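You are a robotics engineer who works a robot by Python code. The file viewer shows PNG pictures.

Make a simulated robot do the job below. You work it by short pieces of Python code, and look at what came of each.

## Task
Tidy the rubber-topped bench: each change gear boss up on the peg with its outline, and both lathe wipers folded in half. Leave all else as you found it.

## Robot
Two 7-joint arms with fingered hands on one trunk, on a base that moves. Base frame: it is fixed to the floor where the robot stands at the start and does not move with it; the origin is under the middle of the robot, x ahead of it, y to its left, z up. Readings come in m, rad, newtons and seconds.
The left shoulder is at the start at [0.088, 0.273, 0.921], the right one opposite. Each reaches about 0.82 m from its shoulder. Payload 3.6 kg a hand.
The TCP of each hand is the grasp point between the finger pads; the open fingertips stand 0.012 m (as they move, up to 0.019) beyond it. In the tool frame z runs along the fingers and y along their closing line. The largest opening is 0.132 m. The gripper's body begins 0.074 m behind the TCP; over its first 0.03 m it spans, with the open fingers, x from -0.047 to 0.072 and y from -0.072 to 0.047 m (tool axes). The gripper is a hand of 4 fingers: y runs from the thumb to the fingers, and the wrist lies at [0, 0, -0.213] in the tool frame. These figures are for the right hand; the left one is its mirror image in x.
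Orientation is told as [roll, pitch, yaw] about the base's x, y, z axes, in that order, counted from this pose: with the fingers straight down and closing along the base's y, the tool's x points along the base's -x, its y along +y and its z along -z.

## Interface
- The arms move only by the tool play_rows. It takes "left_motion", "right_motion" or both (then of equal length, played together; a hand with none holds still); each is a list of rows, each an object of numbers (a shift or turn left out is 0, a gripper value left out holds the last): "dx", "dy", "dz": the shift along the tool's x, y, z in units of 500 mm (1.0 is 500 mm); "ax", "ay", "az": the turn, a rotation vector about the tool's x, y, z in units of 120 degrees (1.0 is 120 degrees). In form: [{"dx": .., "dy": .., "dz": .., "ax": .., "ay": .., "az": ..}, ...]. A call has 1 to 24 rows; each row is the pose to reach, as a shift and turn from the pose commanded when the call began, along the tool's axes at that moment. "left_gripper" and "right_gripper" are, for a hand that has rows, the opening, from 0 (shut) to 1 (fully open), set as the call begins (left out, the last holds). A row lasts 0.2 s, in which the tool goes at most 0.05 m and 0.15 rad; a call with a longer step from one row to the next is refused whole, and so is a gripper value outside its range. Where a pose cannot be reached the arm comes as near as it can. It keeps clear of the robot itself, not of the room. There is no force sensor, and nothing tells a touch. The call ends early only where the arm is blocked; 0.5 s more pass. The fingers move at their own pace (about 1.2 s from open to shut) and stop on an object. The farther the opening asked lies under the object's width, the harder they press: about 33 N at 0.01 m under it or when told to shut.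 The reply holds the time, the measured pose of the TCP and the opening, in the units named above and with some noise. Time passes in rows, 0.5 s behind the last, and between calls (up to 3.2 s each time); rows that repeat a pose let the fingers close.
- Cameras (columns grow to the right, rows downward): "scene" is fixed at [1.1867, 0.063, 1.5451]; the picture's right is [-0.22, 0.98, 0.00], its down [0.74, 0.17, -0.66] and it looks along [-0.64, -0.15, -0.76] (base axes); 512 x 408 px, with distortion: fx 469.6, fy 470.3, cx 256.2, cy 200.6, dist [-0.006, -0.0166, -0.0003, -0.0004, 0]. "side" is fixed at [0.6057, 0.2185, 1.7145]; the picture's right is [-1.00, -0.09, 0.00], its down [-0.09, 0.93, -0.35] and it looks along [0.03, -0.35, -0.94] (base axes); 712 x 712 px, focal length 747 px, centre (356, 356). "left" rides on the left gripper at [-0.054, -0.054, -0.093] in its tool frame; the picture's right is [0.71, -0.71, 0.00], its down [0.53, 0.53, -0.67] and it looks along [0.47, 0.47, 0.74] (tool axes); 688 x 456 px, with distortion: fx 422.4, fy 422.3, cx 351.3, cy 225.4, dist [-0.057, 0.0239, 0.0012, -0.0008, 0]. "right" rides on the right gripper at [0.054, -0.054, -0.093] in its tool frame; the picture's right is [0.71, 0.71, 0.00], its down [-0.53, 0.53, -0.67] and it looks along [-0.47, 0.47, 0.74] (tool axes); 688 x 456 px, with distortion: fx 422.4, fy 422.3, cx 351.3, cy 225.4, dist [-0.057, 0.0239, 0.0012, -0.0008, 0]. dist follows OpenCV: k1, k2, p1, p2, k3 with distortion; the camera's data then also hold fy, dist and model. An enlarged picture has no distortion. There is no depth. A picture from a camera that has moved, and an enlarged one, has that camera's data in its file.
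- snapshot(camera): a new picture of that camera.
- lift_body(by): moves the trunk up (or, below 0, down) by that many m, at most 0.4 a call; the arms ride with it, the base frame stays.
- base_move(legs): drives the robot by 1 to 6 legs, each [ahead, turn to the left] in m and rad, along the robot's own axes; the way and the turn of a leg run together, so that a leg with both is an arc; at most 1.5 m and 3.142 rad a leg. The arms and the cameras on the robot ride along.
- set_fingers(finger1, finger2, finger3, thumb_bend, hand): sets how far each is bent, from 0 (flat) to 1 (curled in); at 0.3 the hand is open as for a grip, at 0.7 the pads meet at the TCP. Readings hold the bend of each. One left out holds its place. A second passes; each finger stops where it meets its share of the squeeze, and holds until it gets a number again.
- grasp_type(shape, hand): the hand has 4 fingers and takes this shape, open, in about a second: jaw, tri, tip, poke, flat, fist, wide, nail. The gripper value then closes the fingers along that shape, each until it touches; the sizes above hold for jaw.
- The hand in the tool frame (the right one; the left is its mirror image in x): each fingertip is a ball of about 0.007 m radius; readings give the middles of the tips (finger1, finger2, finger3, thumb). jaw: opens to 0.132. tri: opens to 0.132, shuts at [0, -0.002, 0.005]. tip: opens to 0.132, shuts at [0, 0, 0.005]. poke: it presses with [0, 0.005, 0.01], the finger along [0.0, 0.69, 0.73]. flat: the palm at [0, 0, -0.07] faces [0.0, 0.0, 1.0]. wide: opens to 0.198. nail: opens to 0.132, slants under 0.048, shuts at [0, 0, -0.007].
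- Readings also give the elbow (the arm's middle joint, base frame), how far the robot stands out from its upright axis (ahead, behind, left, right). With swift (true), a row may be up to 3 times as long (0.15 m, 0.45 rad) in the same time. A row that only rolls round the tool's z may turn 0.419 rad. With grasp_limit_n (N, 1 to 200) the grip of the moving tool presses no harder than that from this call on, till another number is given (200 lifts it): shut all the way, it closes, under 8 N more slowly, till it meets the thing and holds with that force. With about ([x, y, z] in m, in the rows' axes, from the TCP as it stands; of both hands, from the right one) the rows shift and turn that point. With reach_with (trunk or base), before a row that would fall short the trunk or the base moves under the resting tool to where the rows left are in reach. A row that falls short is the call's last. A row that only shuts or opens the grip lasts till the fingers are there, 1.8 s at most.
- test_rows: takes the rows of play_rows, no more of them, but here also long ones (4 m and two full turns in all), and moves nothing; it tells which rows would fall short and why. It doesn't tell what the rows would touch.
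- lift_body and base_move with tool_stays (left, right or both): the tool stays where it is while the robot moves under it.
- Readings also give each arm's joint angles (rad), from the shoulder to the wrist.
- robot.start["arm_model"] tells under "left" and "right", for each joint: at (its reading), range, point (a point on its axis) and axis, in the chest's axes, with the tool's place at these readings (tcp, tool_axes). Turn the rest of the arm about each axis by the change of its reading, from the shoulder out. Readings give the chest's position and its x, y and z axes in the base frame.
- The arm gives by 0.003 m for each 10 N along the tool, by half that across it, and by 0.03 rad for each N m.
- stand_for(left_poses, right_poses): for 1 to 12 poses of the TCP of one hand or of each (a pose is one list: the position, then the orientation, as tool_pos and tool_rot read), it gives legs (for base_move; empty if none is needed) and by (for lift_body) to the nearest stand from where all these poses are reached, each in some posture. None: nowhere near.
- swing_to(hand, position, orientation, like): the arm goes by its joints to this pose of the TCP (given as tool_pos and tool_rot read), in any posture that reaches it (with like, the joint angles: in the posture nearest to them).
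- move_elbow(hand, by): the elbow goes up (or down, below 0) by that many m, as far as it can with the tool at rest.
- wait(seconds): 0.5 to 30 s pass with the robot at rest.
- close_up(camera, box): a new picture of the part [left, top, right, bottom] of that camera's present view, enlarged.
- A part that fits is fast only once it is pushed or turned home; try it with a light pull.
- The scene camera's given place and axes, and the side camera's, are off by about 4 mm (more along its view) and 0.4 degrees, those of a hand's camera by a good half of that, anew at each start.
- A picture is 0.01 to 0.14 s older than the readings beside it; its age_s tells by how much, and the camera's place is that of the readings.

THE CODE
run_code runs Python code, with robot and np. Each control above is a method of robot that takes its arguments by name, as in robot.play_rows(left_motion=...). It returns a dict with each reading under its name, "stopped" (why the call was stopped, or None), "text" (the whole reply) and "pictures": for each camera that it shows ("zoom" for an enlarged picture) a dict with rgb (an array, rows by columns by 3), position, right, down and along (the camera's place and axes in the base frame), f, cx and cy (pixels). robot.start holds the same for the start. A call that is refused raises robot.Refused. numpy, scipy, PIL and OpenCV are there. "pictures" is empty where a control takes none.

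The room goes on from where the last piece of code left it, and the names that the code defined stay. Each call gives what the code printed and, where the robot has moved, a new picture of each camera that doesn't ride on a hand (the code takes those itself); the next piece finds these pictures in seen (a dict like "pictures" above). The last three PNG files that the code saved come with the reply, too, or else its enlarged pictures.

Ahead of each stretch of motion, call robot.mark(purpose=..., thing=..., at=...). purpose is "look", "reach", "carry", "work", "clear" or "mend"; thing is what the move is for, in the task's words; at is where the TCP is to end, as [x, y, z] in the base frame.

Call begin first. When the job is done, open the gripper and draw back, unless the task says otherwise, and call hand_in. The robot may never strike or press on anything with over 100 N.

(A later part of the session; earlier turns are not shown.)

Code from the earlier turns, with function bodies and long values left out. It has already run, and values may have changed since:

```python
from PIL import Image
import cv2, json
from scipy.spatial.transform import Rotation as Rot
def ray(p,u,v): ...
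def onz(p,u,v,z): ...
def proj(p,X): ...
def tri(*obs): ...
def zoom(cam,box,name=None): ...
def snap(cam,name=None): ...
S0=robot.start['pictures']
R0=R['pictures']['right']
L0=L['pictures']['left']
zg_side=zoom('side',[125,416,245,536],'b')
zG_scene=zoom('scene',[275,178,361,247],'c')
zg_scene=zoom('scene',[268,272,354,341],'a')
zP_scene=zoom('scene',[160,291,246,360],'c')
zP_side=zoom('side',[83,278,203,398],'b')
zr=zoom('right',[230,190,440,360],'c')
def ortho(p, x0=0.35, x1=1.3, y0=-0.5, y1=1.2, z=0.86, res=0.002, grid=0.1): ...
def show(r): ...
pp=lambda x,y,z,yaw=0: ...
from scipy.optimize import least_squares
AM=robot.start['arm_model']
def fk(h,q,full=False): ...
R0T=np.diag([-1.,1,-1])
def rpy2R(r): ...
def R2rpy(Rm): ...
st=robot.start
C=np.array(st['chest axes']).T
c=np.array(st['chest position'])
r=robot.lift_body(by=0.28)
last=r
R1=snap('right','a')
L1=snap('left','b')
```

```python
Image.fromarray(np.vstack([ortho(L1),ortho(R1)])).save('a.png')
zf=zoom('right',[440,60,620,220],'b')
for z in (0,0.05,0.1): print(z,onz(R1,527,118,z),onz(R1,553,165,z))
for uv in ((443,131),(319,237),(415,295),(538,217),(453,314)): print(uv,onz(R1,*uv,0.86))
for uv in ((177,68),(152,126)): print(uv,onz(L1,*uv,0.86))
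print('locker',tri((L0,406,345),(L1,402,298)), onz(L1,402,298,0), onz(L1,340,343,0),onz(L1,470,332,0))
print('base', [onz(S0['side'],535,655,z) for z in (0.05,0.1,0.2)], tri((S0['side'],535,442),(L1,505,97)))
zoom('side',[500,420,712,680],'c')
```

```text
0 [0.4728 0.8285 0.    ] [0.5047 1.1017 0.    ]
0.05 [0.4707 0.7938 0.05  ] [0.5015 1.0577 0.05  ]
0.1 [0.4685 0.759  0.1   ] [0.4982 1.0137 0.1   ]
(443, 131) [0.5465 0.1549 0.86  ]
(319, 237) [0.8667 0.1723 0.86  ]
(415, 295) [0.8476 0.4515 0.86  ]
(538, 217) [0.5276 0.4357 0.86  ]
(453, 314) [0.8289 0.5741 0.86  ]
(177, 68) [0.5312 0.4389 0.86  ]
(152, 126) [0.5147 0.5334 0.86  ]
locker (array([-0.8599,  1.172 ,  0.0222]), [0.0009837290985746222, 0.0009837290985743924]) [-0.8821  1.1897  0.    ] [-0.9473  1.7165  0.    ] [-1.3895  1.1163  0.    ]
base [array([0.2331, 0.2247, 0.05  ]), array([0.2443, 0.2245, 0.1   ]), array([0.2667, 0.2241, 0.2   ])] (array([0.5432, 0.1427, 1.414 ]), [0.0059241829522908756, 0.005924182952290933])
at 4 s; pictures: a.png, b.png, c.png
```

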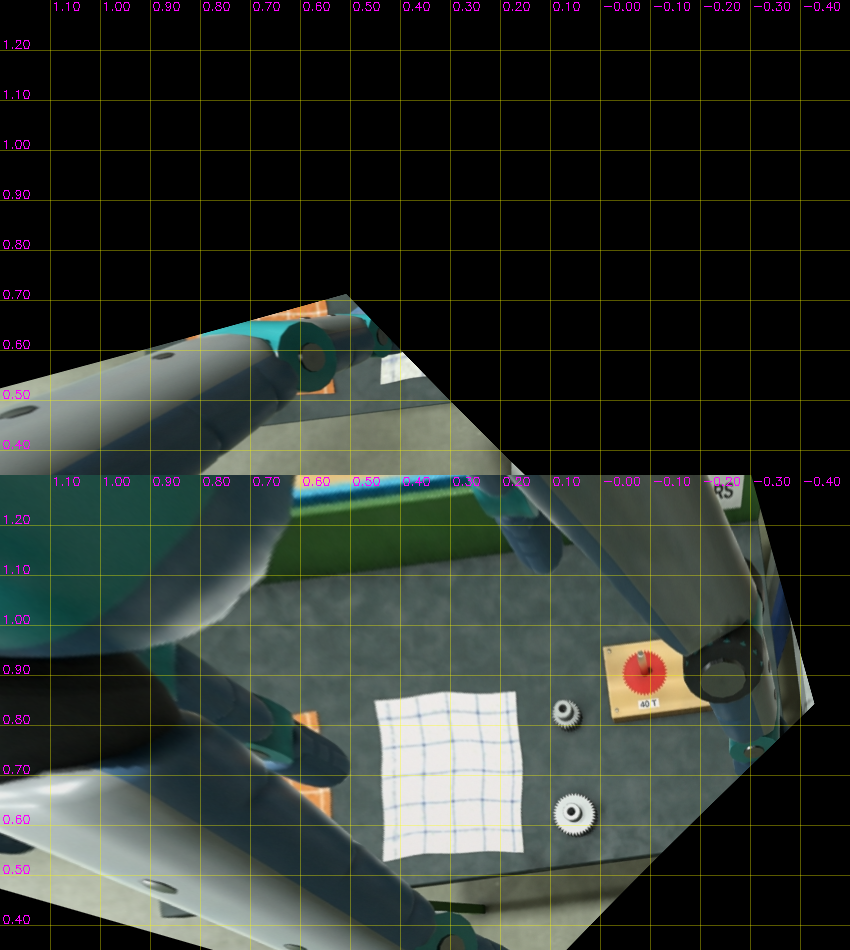

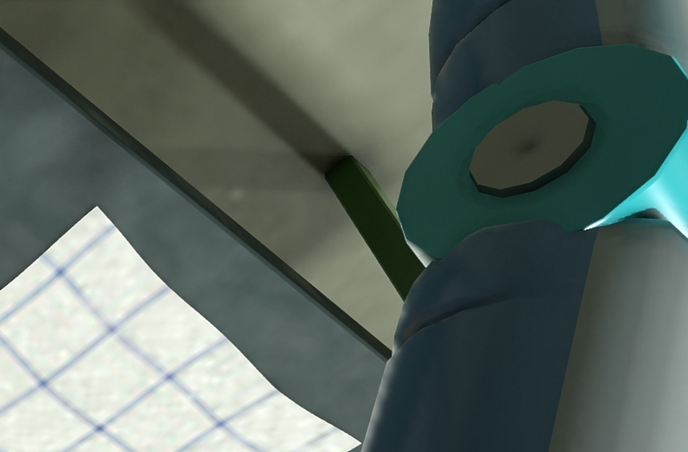

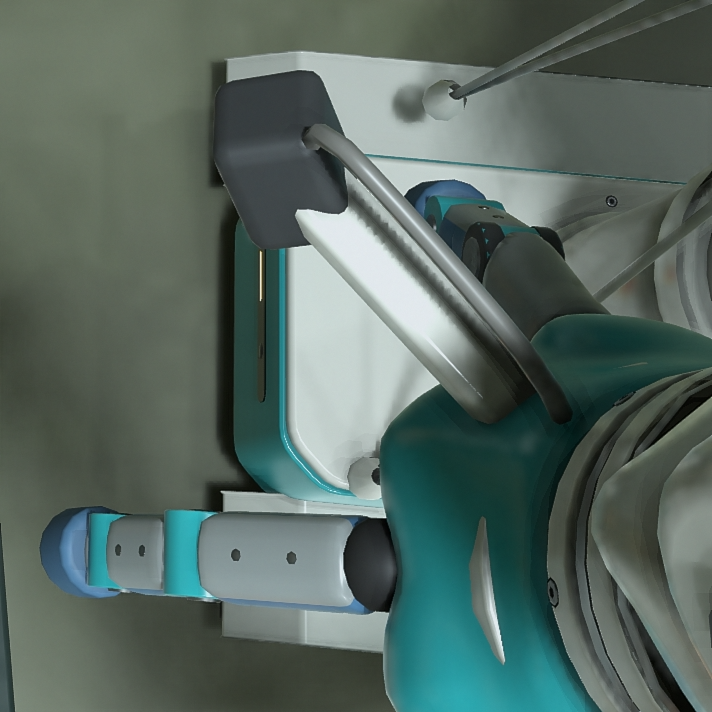

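```python
def Rz(a): return Rot.from_euler('z',a).as_matrix()
def chest_at(x,y,th,z=1.1772,xo=0.0054,tilt=0.0209):
    return np.array([x,y,0])+Rz(th)@np.array([xo,0,z]), Rz(th)@Rot.from_euler('y',tilt).as_matrix()
def ik(h,P,Rm,cC,q0,w=0.01):
    c,C=cC;Pl=C.T@(np.array(P)-c);Rl=C.T@Rm
    rg=np.array(AM[h]['range']);mid=rg.mean(1);half=(rg[:,1]-rg[:,0])/2
    def f(q):
        p,r=fk(h,q)
        return np.r_[(p-Pl)*10,Rot.from_matrix(r@Rl.T).as_rotvec()*2,w*((q-mid)/half)**3*3,w*0.3*(q-q0)]
    s=least_squares(f,np.clip(q0,rg[:,0]+1e-3,rg[:,1]-1e-3),bounds=(rg[:,0],rg[:,1]))
    p,r,pts=fk(h,s.x,True)
    return s.x,np.linalg.norm(p-Pl),np.linalg.norm(Rot.from_matrix(r@Rl.T).as_rotvec()),c+C@pts[3]
cC=chest_at(0.33,0.13,0.26)
q=np.array(last['right_joint angles'])
for P,yaw in (((.81,.11,1.38),.26),((.7,.08,1.1),.1),((.618,.049,.875),0),((.891,-.088,.95),0),((.815,.066,.875),0),((.908,-.211,.95),0),((.565,.18,.87),0.05),((.7,.185,1.0),0.05),((.85,.195,.87),0.05)):
    q,e,er,el=ik('right',P,rpy2R([0,0,yaw]),cC,q);print(P,q,round(e,4),round(er,3),el)
q=np.array(last['left_joint angles'])
for P,yaw in (((.72,.45,1.27),.26),((.55,.415,.87),0.05),((.69,.42,1.0),0.05),((.83,.43,.87),0.05)):
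    q,e,er,el=ik('left',P,rpy2R([0,0,yaw]),cC,q);print(P,q,round(e,4),round(er,3),el)
def drive(pose,legs):
    x,y,th=pose
    for l,a in legs:
        ch=l if abs(a)<1e-6 else 2*l/a*np.sin(a/2)
        x+=ch*np.cos(th+a/2);y+=ch*np.sin(th+a/2);th+=a
    return np.array([x,y,th])
p0=last['robot x, y, heading']
s=least_squares(lambda v:drive(p0,[[v[0],v[1]],[v[0],v[2]]])-[0.33,0.13,0.26],[.2,.6,-.3]).x;print(s)
legs1=[[s[0],s[1]],[s[0],s[2]]]
```

```text
(0.81, 0.11, 1.38) [ 2.4632  0.613  -1.905   0.7199  2.4713 -2.0071 -0.9681] 0.0002 0.001 [ 0.6326 -0.0692  1.45  ]
(0.7, 0.08, 1.1) [ 1.9463  1.0269 -1.473   2.1145  2.016  -1.415   0.0247] 0.0 0.0 [ 0.7095 -0.2075  1.3452]
(0.618, 0.049, 0.875) [ 1.4266  0.8261 -1.6899  2.4131  1.2253 -1.261   0.611 ] 0.0001 0.0 [ 0.7512 -0.1888  1.1852]
(0.891, -0.088, 0.95) [ 1.3872  1.2346 -1.4514  1.6535  1.6778 -1.3417 -0.6215] 0.0 0.0 [ 0.7037 -0.2997  1.2253]
(0.815, 0.066, 0.875) [ 1.3704  0.8556 -1.5166  1.7429  1.492  -1.2639 -0.1393] 0.0 0.0 [ 0.7481 -0.2011  1.1772]
(0.908, -0.211, 0.95) [ 1.2394  1.4272 -1.3601  1.5349  1.7082 -1.346  -0.9526] 0.0 0.0 [ 0.6617 -0.3506  1.2232]
(0.565, 0.18, 0.87) [ 1.59    0.3241 -1.6778  2.1065  1.3594 -1.2206  0.7647] 0.0 0.0 [ 0.7407 -0.0248  1.1875]
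(0.7, 0.185, 1.0) [ 1.7857  0.6174 -1.5235  1.876   1.7802 -1.3175  0.2131] 0.0 0.0 [ 0.7453 -0.0931  1.2792]
(0.85, 0.195, 0.87) [ 1.4463  0.4238 -1.4905  1.1902  1.5638 -1.3138 -0.3134] 0.0 0.0 [ 0.7493 -0.0663  1.1563]
(0.72, 0.45, 1.27) [ 2.2835  0.9844 -1.745   1.3539 -0.8671  1.7392 -0.7899] 0.0 0.0 [0.4654 0.5705 1.416 ]
(0.55, 0.415, 0.87) [ 1.2877  1.0908 -1.612   2.4021 -1.9193  1.2569 -0.154 ] 0.0001 0.0 [0.4684 0.6747 1.1813]
(0.69, 0.42, 1.0) [ 1.7126  1.0154 -1.5966  1.9375 -1.3615  1.3066 -0.5657] 0.0 0.0 [0.5053 0.6318 1.2822]
(0.83, 0.43, 0.87) [ 1.4596  0.5696 -1.5889  1.113  -1.4544  1.2455 -0.9697] 0.0 0.0 [0.5814 0.5488 1.1717]
[ 0.1795  0.629  -0.37  ]
at 4 s; pictures: none, as the robot has not moved
```

```python
zR1_board=zoom('right',[140,90,330,230]); zR1_G=zoom('right',[320,85,420,155])
robot.mark(purpose='reach',thing='change gears on the bench',at=[0.81,0.115,1.378])
r=robot.base_move(legs=[[0.18,0.63]]); print(r['stopped'],r['robot x, y, heading'])
R2=snap('right','a'); last2=r
zR2_or=zoom('right',[180,20,530,330],'b')
p0=r['robot x, y, heading']
s=least_squares(lambda v:(drive(p0,[v])-[0.33,0.13,0.26])*[1,1,.3],[.2,-.3]).x;print(s,drive(p0,[s]))
r=robot.base_move(legs=[[float(s[0]),float(s[1])]]); show(r); last=r
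R3=snap('right','c'); L3=snap('left')
```

```text
None [0.1778, 0.0368, 0.631]
[ 0.1786 -0.3542] [0.3375 0.1147 0.2768]
{'stopped': None, 'time': 8.9, 'left_tool_pos': [0.7288, 0.4475, 1.2726], 'left_tool_rot': [0.0, 0.004, 0.269], 'left_grip_width': 0.1322, 'left_shape': 'jaw', 'left_bend': [0.3, 0.3, 0.3, 0.3], 'left_fingertips': [[-0.0728, -0.0002, 0.0041], [0.0004, 0.0728, 0.0047], [0.0728, 0.0, 0.0056], [0.0, -0.0729, 0.0057]], 'left_joint angles': [1.955, 0.925, -1.155, 1.312, -1.169, 2.012, -0.63], 'left_elbow': [0.5137, 0.5854, 1.3529], 'right_tool_pos': [0.8189, 0.1171, 1.3796], 'right_tool_rot': [0.002, -0.002, 0.271], 'right_grip_width': 0.1318, 'right_shape': 'jaw', 'right_bend': [0.3, 0.3, 0.3, 0.3], 'right_fingertips': [[0.0716, 0.0001, 0.0051], [0.0002, 0.0724, 0.0059], [-0.0727, 0.0004, 0.005], [-0.0009, -0.0733, 0.0052]], 'right_joint angles': [2.473, 0.578, -1.963, 0.672, 2.515, -2.007, -0.997], 'right_elbow': [0.6356, -0.058, 1.4497], 'trunk travel left (down, up)': [-0.454, 0.221], 'robot x, y, heading': [0.3354, 0.127, 0.272], 'stands out': [0.544, 0.259, 0.464, 0.339], 'chest position': [0.3402, 0.1288, 1.1762], 'chest axes': [[0.9637, 0.2662, -0.02], [-0.2662, 0.9639, 0.0001], [0.0193, 0.0052, 0.9998]]}
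at 9 s; pictures: scene, side, a.png, b.png, c.png
```

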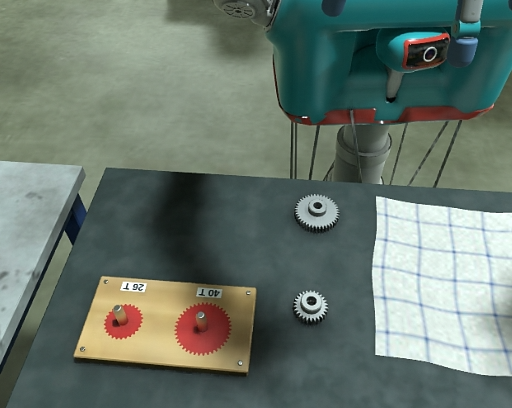

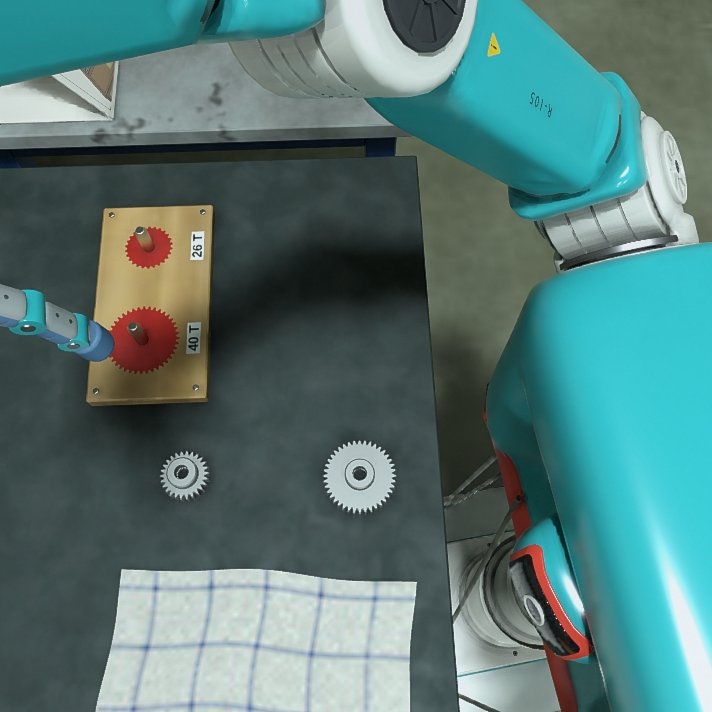

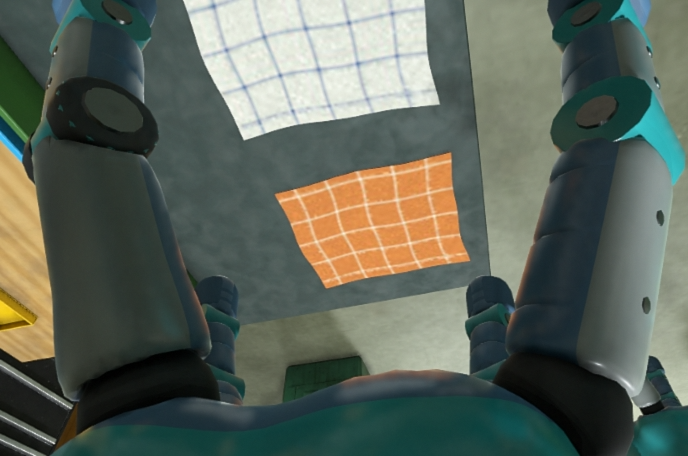

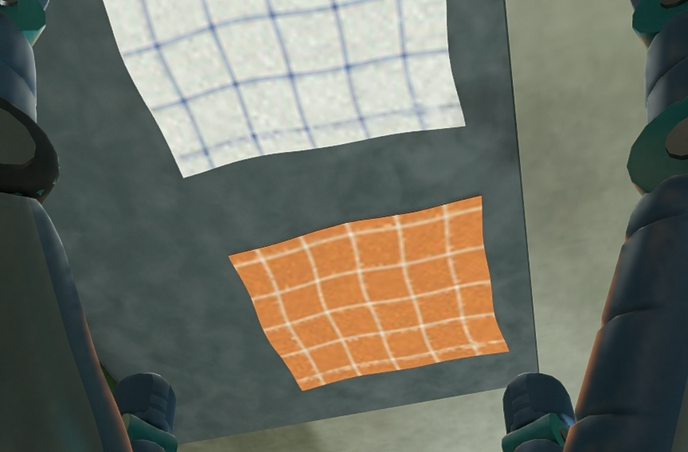

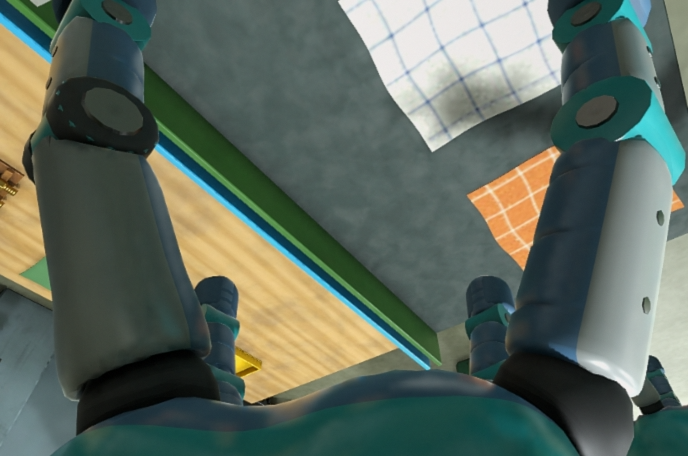

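```python
for n,uv in (('W far left',(183.5,178)),('W near left',(465.5,125.5)),('O far right',(228.5,256)),('O near right',(481.5,196)),('O near left',(509.5,351)),('O far left',(302,390.5))):
    print(n,onz(zR2_or,*uv,0.861))
print(onz(R3,432,151.5,0.861),onz(R3,467,195,0.861))
print(tri((R1,415,295),(zR2_or,183.5,178),(R3,432,151.5)))
print(tri((R1,453,314),(zR2_or,228.5,256),(R3,467,195)))
Image.fromarray(np.vstack([ortho(R2),ortho(L3)])).save('a.png')
Image.fromarray(L3['rgb']).save('b.png')
```

```text
W far left [0.8516 0.4552 0.861 ]
W near left [0.5299 0.4379 0.861 ]
O far right [0.8308 0.573  0.861 ]
O near right [0.5121 0.5301 0.861 ]
O near left [0.4693 0.8048 0.861 ]
O far left [0.7882 0.8493 0.861 ]
[0.8511 0.451  0.861 ] [0.8303 0.5694 0.861 ]
(array([0.8526, 0.4576, 0.8539]), [0.0007581909890023638, 0.0018434204772744512, 0.001767397324525195])
(array([0.8305, 0.574 , 0.8586]), [0.001658342956451292, 0.0011526229744596847, 0.0018962399441198844])
at 9 s; pictures: a.png, b.png
```

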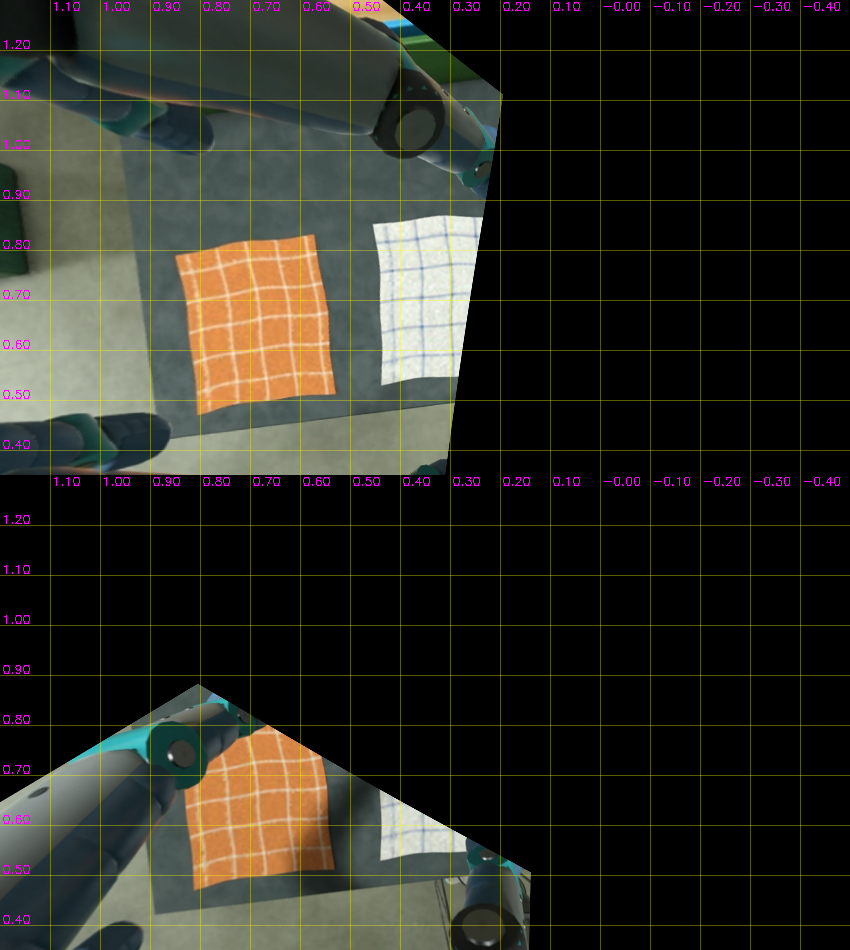

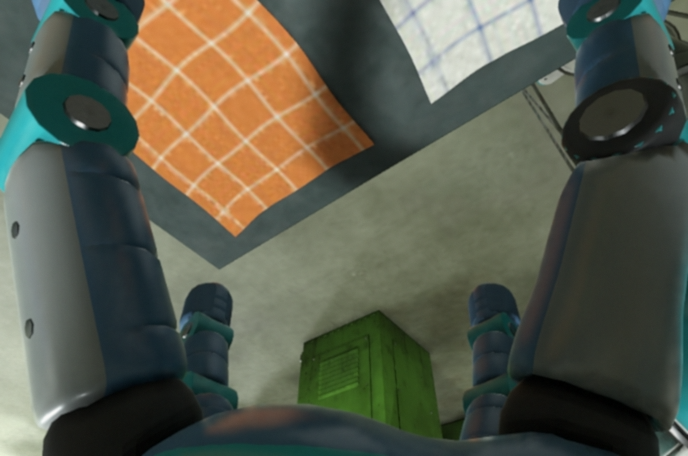

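```python
def circ(c,r,n=180,Rm=np.eye(3)):
    t=np.linspace(0,2*np.pi,n);return np.array(c)+np.stack([r*np.cos(t),r*np.sin(t),0*t],1)@Rm.T
def overlay(p,curves,sc=1,col=(255,255,0)):
    im=cv2.resize(np.ascontiguousarray(p['rgb']),None,fx=sc,fy=sc,interpolation=cv2.INTER_CUBIC)
    for cu in curves:
        uv=(proj(p,cu)+0.5)*sc-0.5
        if len(uv)==1: cv2.drawMarker(im,tuple(int(round(a)) for a in uv[0]),col,cv2.MARKER_CROSS,10,1)
        else: cv2.polylines(im,[np.round(uv*16).astype(np.int32)],False,col,1,cv2.LINE_AA,4)
    return im
def gearcurves(top,D,hb=0.012,ht=0.014):
    top=np.array(top);return [circ(top,0.00835),circ(top-[0,0,hb],0.017),circ(top-[0,0,hb+0.001],D/2),circ(top-[0,0,hb+ht],D/2)]
ims=[overlay(zg_side,gearcurves(onz(zg_side,334,332.5,0.888),0.056))[150:560,100:612],overlay(zg_scene,gearcurves(onz(zg_scene,258,170.5,0.888),0.056))]
Image.fromarray(cv2.resize(np.hstack(ims),None,fx=1.4,fy=1.4)).save('a.png')
ims=[overlay(zG_scene,gearcurves(onz(zG_scene,254,162.5,0.888),0.084)),overlay(zr,gearcurves(onz(zr,444,175.5,0.888),0.084)+gearcurves(onz(zr,171,391,0.888),0.056))[20:430,80:600]]
Image.fromarray(cv2.resize(np.hstack(ims),None,fx=1.4,fy=1.4)).save('b.png')
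def pegcurves(top,D):
    top=np.array(top);return [circ(top,0.005),circ(top-[0,0,0.008],0.0075),circ(top-[0,0,0.043],0.0075),circ(top-[0,0,0.043],D/2)]
ims=[overlay(zP_side,pegcurves(onz(zP_side,295,284,0.9228),0.084))[165:575,100:612],overlay(zP_scene,pegcurves(onz(zP_scene,240.5,140,0.9228),0.084))]
Image.fromarray(cv2.resize(np.hstack(ims),None,fx=1.4,fy=1.4)).save('c.png')
for i in range(3):
    r=robot.snapshot(camera='right');print([k for k in r],r['pictures']['right']['position'])
```

```text
['stopped', 'text', 'taken', 'pictures'] [0.7803 0.0506 1.4735]
['stopped', 'text', 'taken', 'pictures'] [0.7803 0.0506 1.4735]
['stopped', 'text', 'taken', 'pictures'] [0.7803 0.0506 1.4735]
at 9 s; pictures: a.png, b.png, c.png
```

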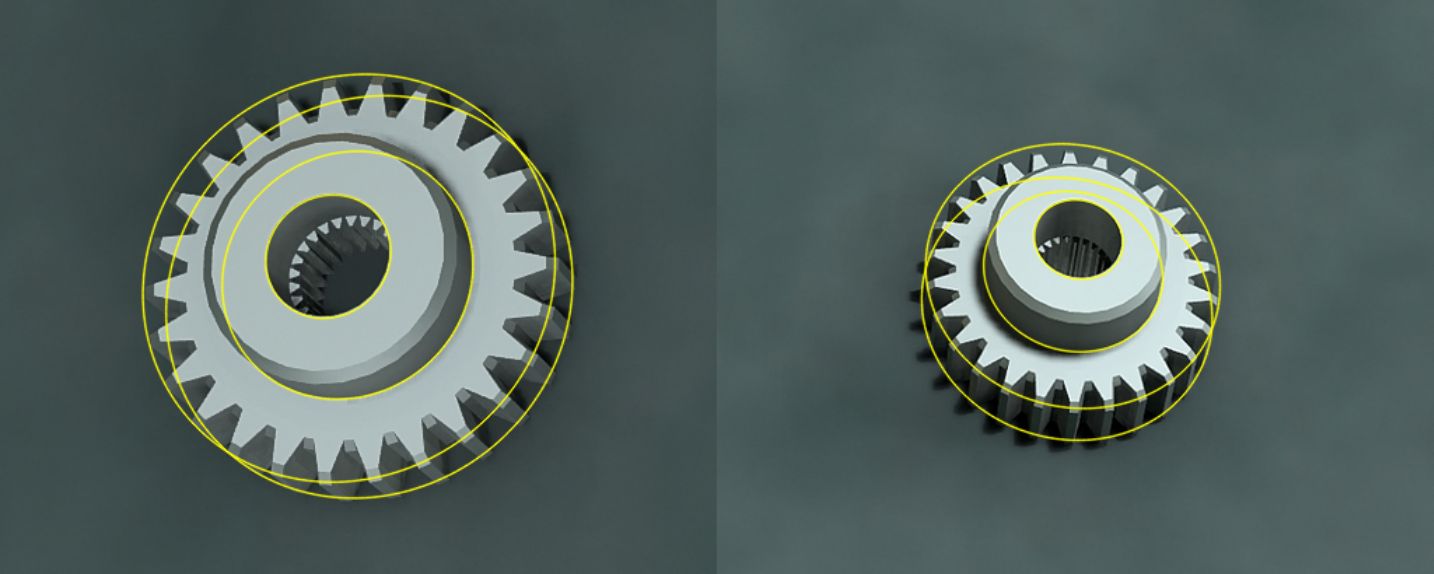

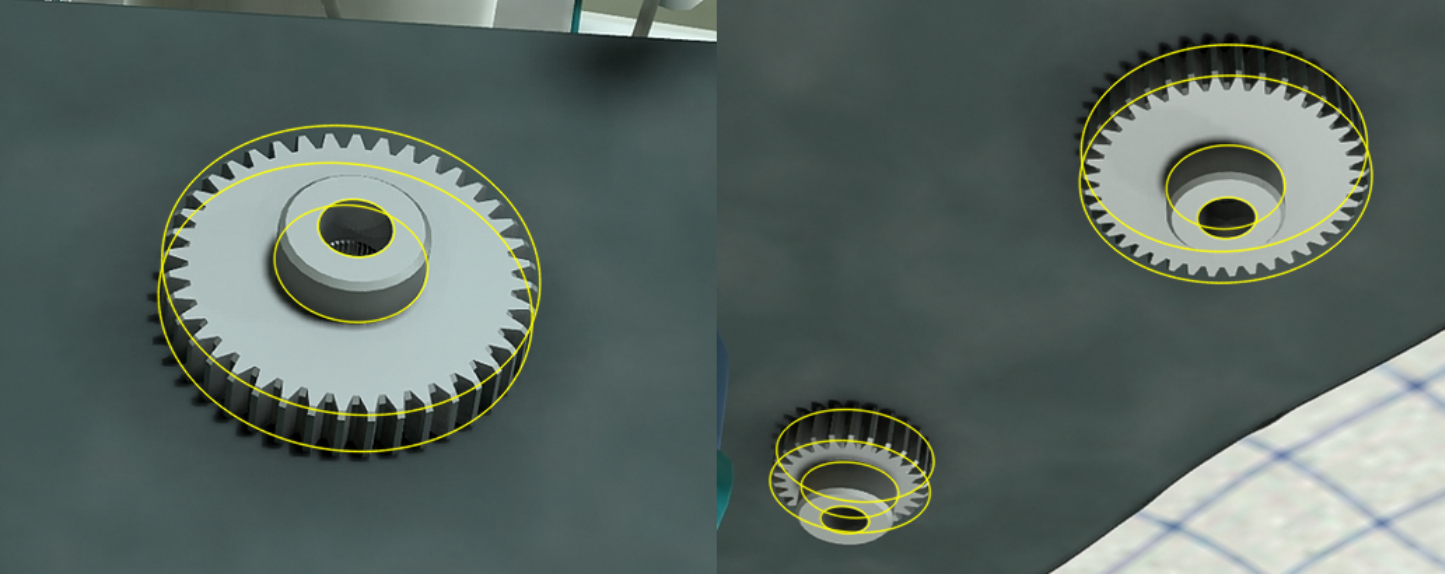

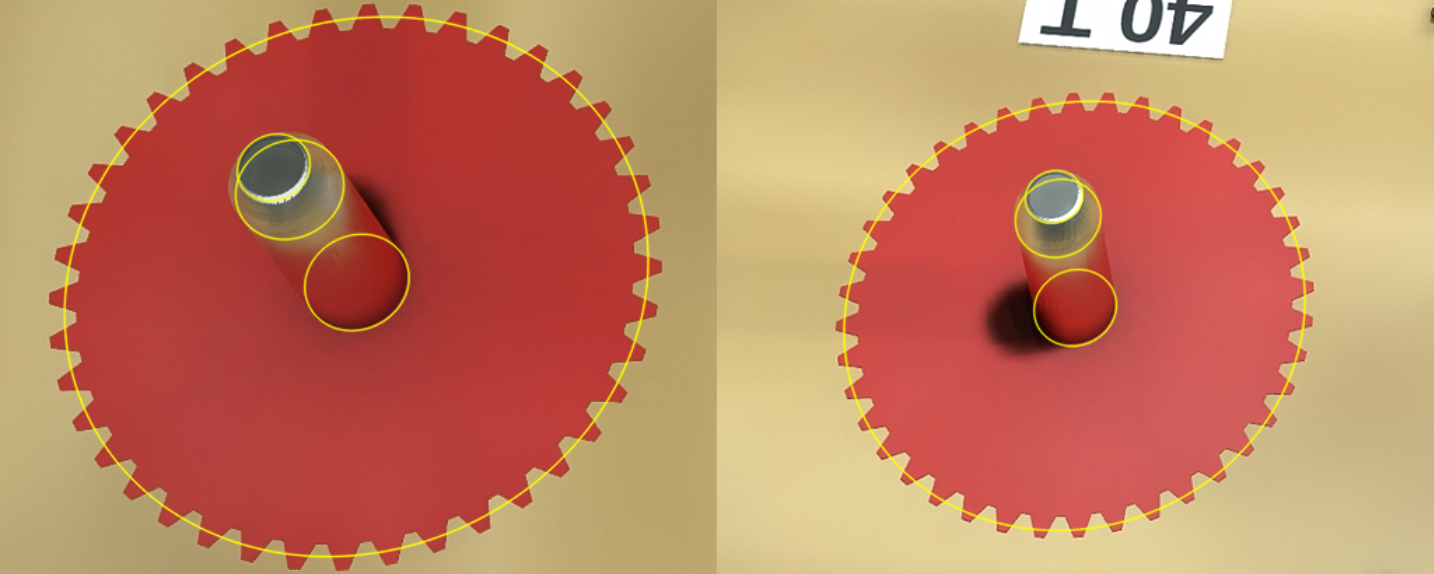

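```python
from scipy.spatial.transform import Slerp
from scipy.interpolate import CubicSpline, PchipInterpolator
cmd={h:(np.array(last[h+'_tool_pos']),rpy2R(last[h+'_tool_rot'])) for h in ('left','right')}
log=[]
def rows_for(h,poses):
    p0,Rc=cmd[h];out=[]
    for P,Rm in poses:
        d=Rc.T@(np.array(P)-p0)/0.5;a=Rot.from_matrix(Rc.T@Rm).as_rotvec()/np.radians(120)
        out.append(dict(zip(('dx','dy','dz','ax','ay','az'),[round(float(v),6) for v in np.r_[d,a]])))
    return out
def path(h,way,Rend=None,n=None,step=0.04,ease=True,start=None):
    p0,Rc=start or cmd[h];Rend=Rc if Rend is None else Rend
    W=np.vstack([p0]+[np.array(w,float) for w in way])
    d=np.r_[0,np.cumsum(np.maximum(np.linalg.norm(np.diff(W,axis=0),axis=1),1e-6))]
    D=PchipInterpolator(d,W)(np.linspace(0,d[-1],400));s=np.r_[0,np.cumsum(np.linalg.norm(np.diff(D,axis=0),axis=1)+1e-12)]
    ang=Rot.from_matrix(Rc.T@Rend).magnitude()
    def prof(n):
        if not ease or n<4: return np.arange(1,n+1)/n
        v=np.ones(n);v[0]=.5;v[-1]=.35;v[-2]=.75
        return np.cumsum(v)/v.sum()
    if n is None:
        n=1
        while np.diff(np.r_[0,prof(n)]).max()*max(s[-1]/step,ang/0.13)>1: n+=1
    u=prof(n);sl=Slerp([0,1],Rot.from_matrix([Rc,Rend]))
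    return [(np.array([np.interp(a*s[-1],s,D[:,k]) for k in range(3)]),sl(min(a,1)).as_matrix()) for a in u]
def brief(r,hs=('left','right')):
    print('t',r['time'],'stopped',r['stopped'],[ (k,r[k]) for k in r if k not in robot.start and k!='text'])
    for h in hs:
        print(h,'pos',r[h+'_tool_pos'],'cmd',cmd[h][0],'rot',r[h+'_tool_rot'],'w',r[h+'_grip_width']);print('   tips',r[h+'_fingertips'],'bend',r[h+'_bend']);print('   q',r[h+'_joint angles'],'elbow',r[h+'_elbow'])
def play(left=None,right=None,lg=None,rg=None,test=False,**kw):
    global last
    a={}
    if left is not None:a['left_motion']=rows_for('left',left)
    if right is not None:a['right_motion']=rows_for('right',right)
    if test:
        t=robot.test_rows(**a)['text'];print(t);return t
    if lg is not None:a['left_gripper']=float(lg)
    if rg is not None:a['right_gripper']=float(rg)
    r=robot.play_rows(**a,**kw);last=r
    hs=[h for h,p in (('left',left),('right',right)) if p is not None]
    for h,p in (('left',left),('right',right)):
        if p is not None: cmd[h]=(np.array(p[-1][0]),p[-1][1])
    log.append((r,dict(cmd)));brief(r,hs);return r
def tips(r,h): return np.array(r[h+'_tool_pos'])+np.array(r[h+'_fingertips'])@rpy2R(r[h+'_tool_rot']).T
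Rg=rpy2R([0,0,-0.05])
pa=path('right',[[0.8152,0.0665,0.925]],Rg,step=0.047)
t=play(right=pa,test=True)
if t.startswith('every'):
    robot.mark(purpose='reach',thing='26 T change gear',at=[0.815,0.0665,0.882])
    r=play(right=pa,rg=0.58);r_g=r
    print(tips(r,'right'))
    R4=snap('right','a'); z4s=zoom('side',[115,400,265,550],'b'); z4c=zoom('scene',[245,235,375,340],'c')
```

```text
every row is in reach
right fingertips at the last pose, as now bent (base frame): [[0.743, 0.07, 0.921], [0.818, 0.139, 0.921], [0.887, 0.063, 0.921], [0.811, -0.006, 0.921]]
t 12.4 stopped None [("right joints allow a turn about the tool's z of", [3.491, -2.793])]
right pos [0.8137, 0.0653, 0.9268] cmd [0.8152 0.0665 0.925 ] rot [0.002, -0.003, -0.048] w 0.0759
   tips [[0.0446, 0.0006, 0.0062], [-0.0004, 0.0439, 0.0062], [-0.0439, -0.0002, 0.0054], [-0.0001, -0.0448, 0.0052]] bend [0.47, 0.47, 0.47, 0.47]
   q [1.998, 0.782, -2.217, 1.826, 2.005, -0.794, -0.188] elbow [0.7355, -0.1347, 1.3339]
[[0.7692 0.0681 0.9205]
 [0.8162 0.1091 0.9207]
 [0.8576 0.063  0.9215]
 [0.8117 0.0206 0.9215]]
at 12 s; pictures: scene, side, a.png, b.png, c.png
```

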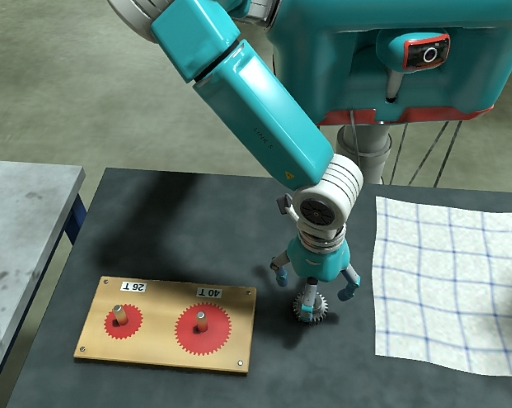

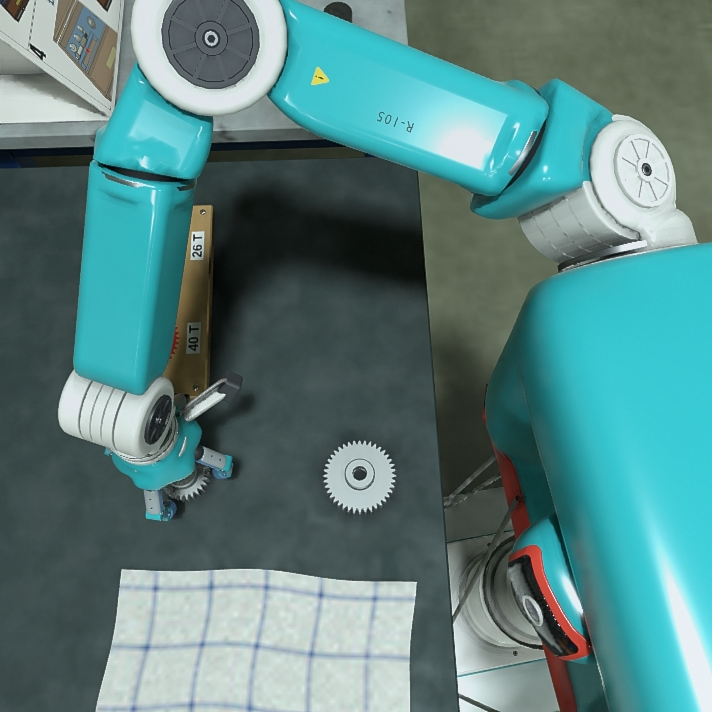

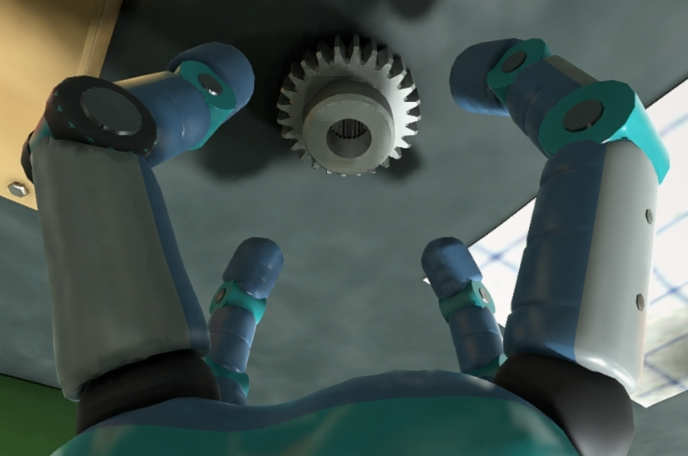

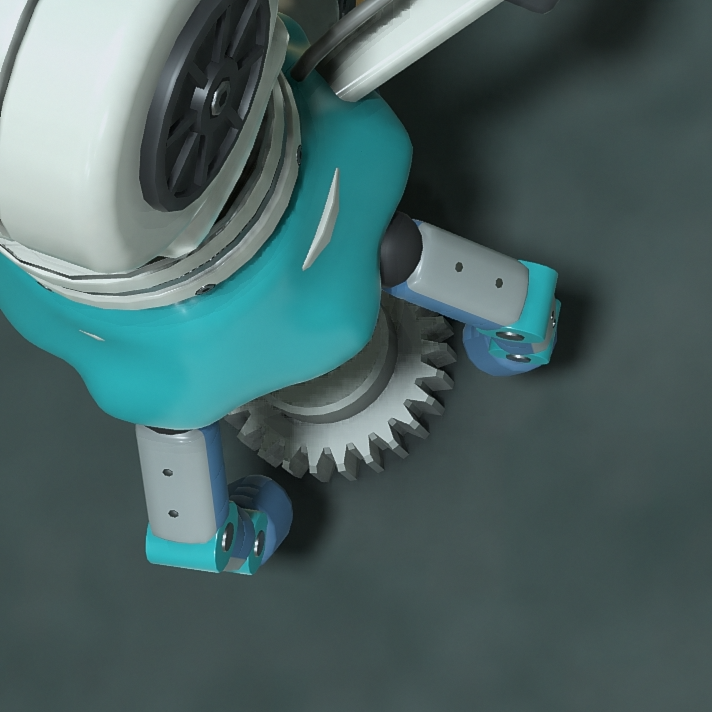

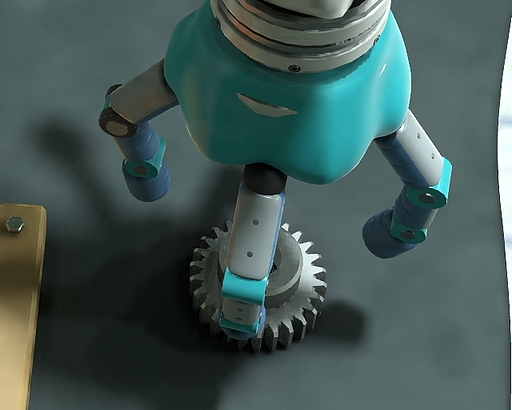

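```python
def ballcurves(p,T,r=0.007):
    out=[]
    for c in T:
        d=c-np.array(p['position']);d/=np.linalg.norm(d);a=np.cross(d,[0.3,0.2,1]);a/=np.linalg.norm(a);b=np.cross(d,a)
        out.append(circ(c,r,60,np.stack([a,b,d],1)))
    return out
z4=zoom('right',[150,10,550,300])
z4g=zoom('right',[230,20,470,185])
g0=np.array([0.8152,0.0663,0.888])
T=tips(r_g,'right')
Image.fromarray(overlay(z4,ballcurves(z4,T)+gearcurves(g0,0.056,ht=0.016),sc=2)).save('a.png')
Image.fromarray(overlay(z4g,[],sc=2)).save('b.png')
Image.fromarray(np.hstack([overlay(z4c,ballcurves(z4c,T),sc=1.5)[:615],overlay(z4s,ballcurves(z4s,T))[:615]])).save('c.png')
print(onz(R4,349,138.5,0.888))
```

```text
[0.8166 0.0658 0.888 ]
at 12 s; pictures: a.png, b.png, c.png
```

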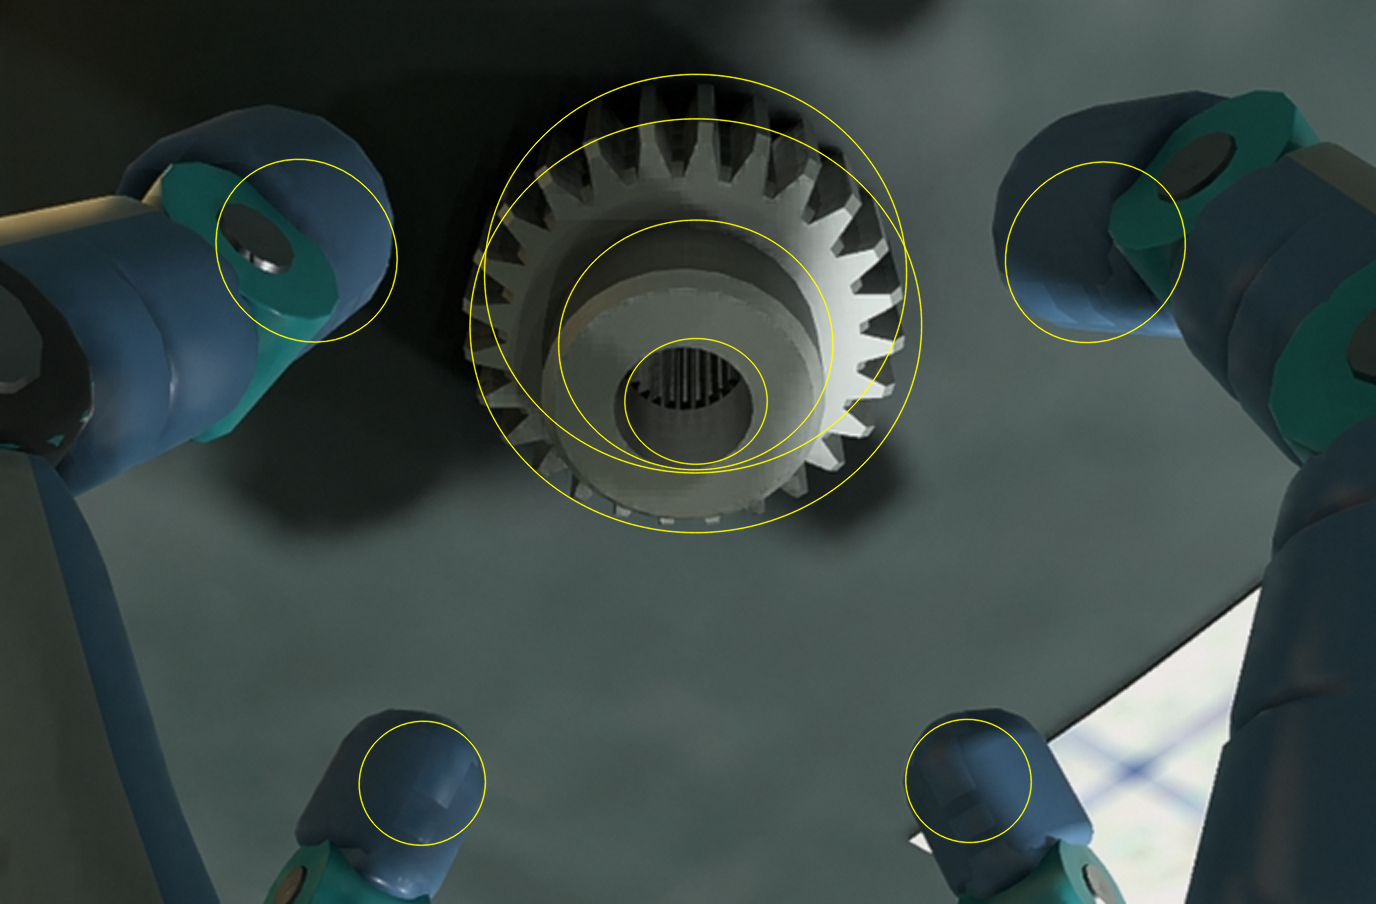

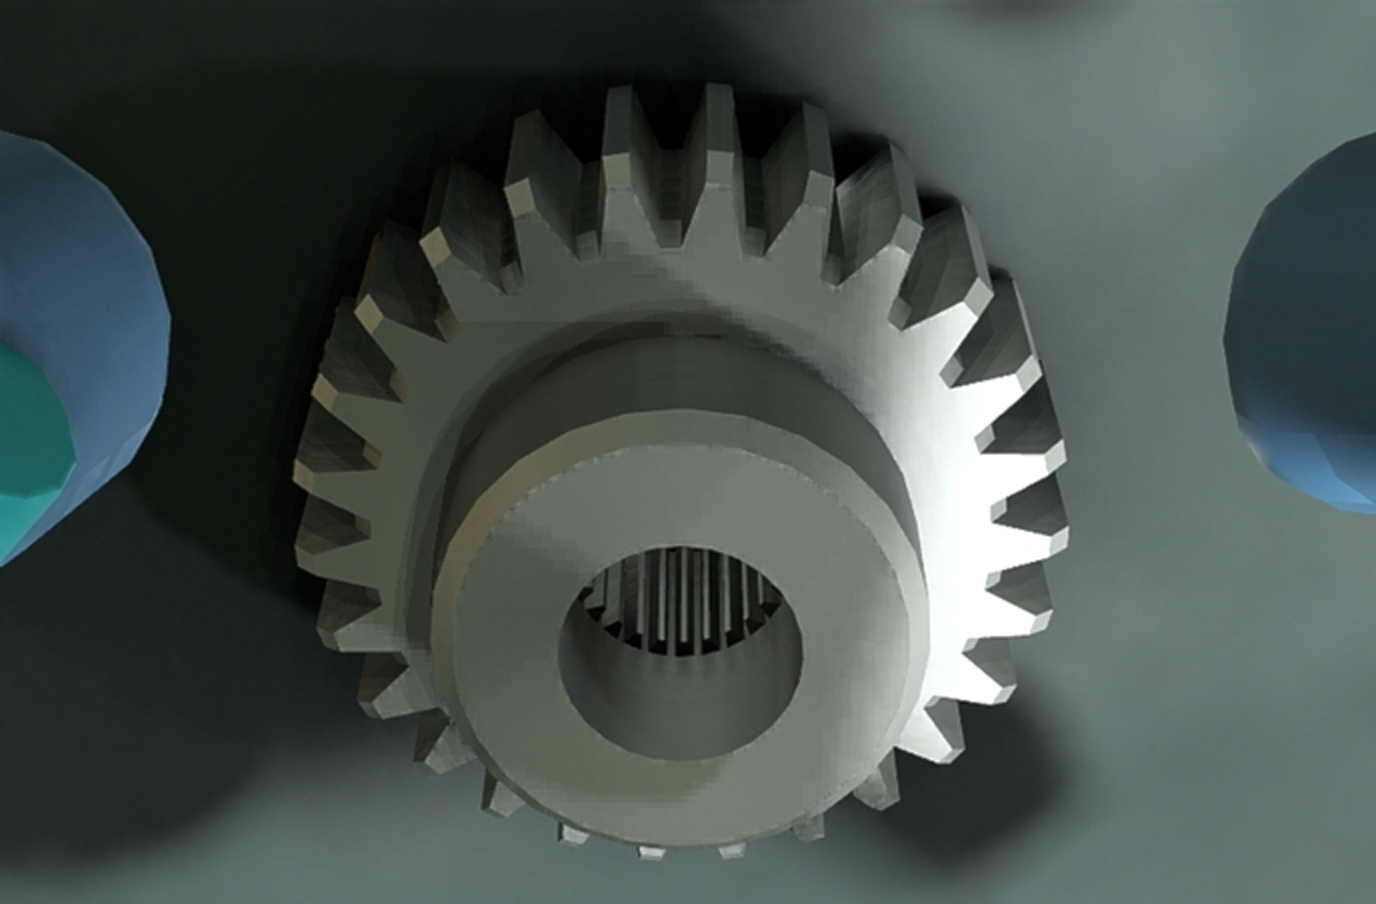

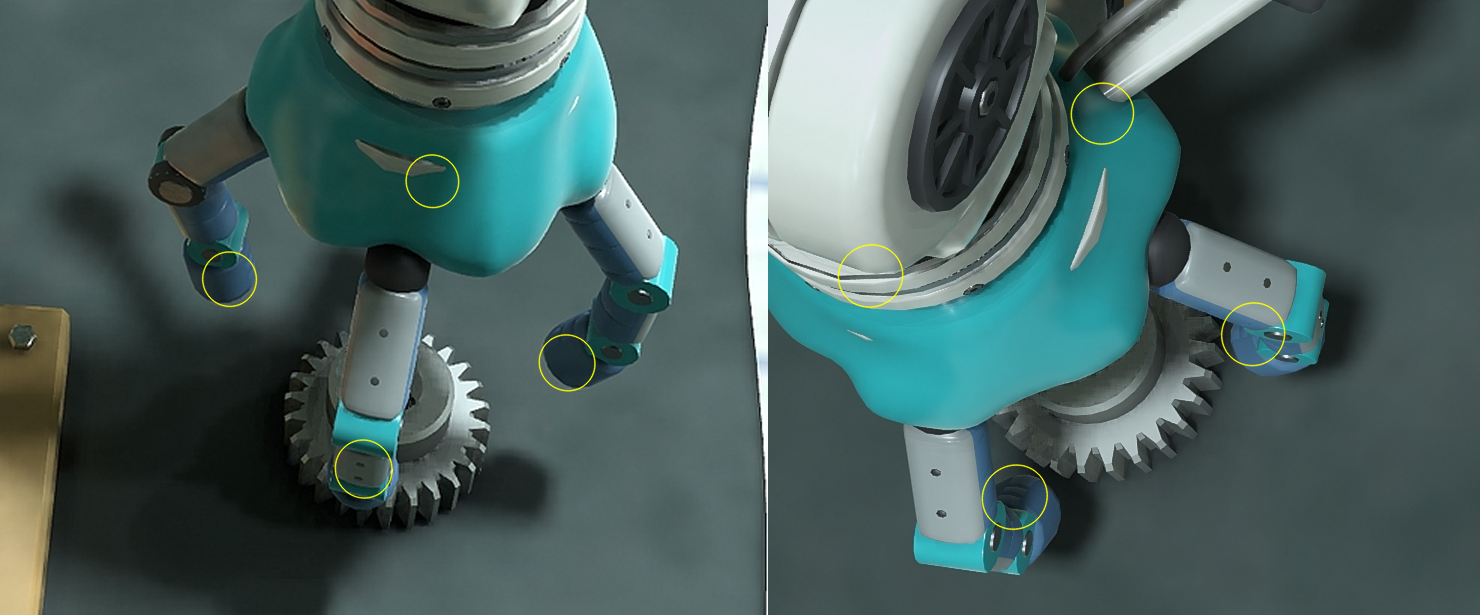

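```python
robot.mark(purpose='reach',thing='26 T change gear',at=[0.818,0.0675,0.873])
r=play(right=path('right',[[0.8182,0.0675,0.873]],n=4))
R5=snap('right','a'); z5g=zoom('right',[200,100,500,330]); r5=r
r=play(right=[cmd['right']],rg=0.3); r6=r
R6=snap('right','b'); z6g=zoom('right',[200,100,500,330],'c')
```

```text
t 13.7 stopped None [("right joints allow a turn about the tool's z of", [3.491, -2.793])]
right pos [0.8169, 0.0683, 0.8737] cmd [0.8182 0.0675 0.873 ] rot [0.002, -0.003, -0.048] w 0.0759
   tips [[0.0446, 0.0006, 0.0062], [-0.0004, 0.0439, 0.0062], [-0.0439, -0.0002, 0.0054], [-0.0001, -0.0448, 0.0052]] bend [0.47, 0.47, 0.47, 0.47]
   q [1.866, 0.726, -2.203, 1.766, 1.894, -0.747, -0.131] elbow [0.7522, -0.1277, 1.294]
t 14.9 stopped None [("right joints allow a turn about the tool's z of", [3.491, -2.793])]
right pos [0.8153, 0.0678, 0.8733] cmd [0.8182 0.0675 0.873 ] rot [0.002, -0.003, -0.048] w 0.052
   tips [[0.0315, 0.0004, 0.0042], [0.0, 0.0307, 0.0041], [-0.0306, 0.0003, 0.0033], [0.0001, -0.0313, 0.0041]] bend [0.56, 0.56, 0.56, 0.54]
   q [1.866, 0.724, -2.203, 1.765, 1.894, -0.747, -0.131] elbow [0.7522, -0.1266, 1.294]
at 15 s; pictures: scene, side, a.png, b.png, c.png
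```

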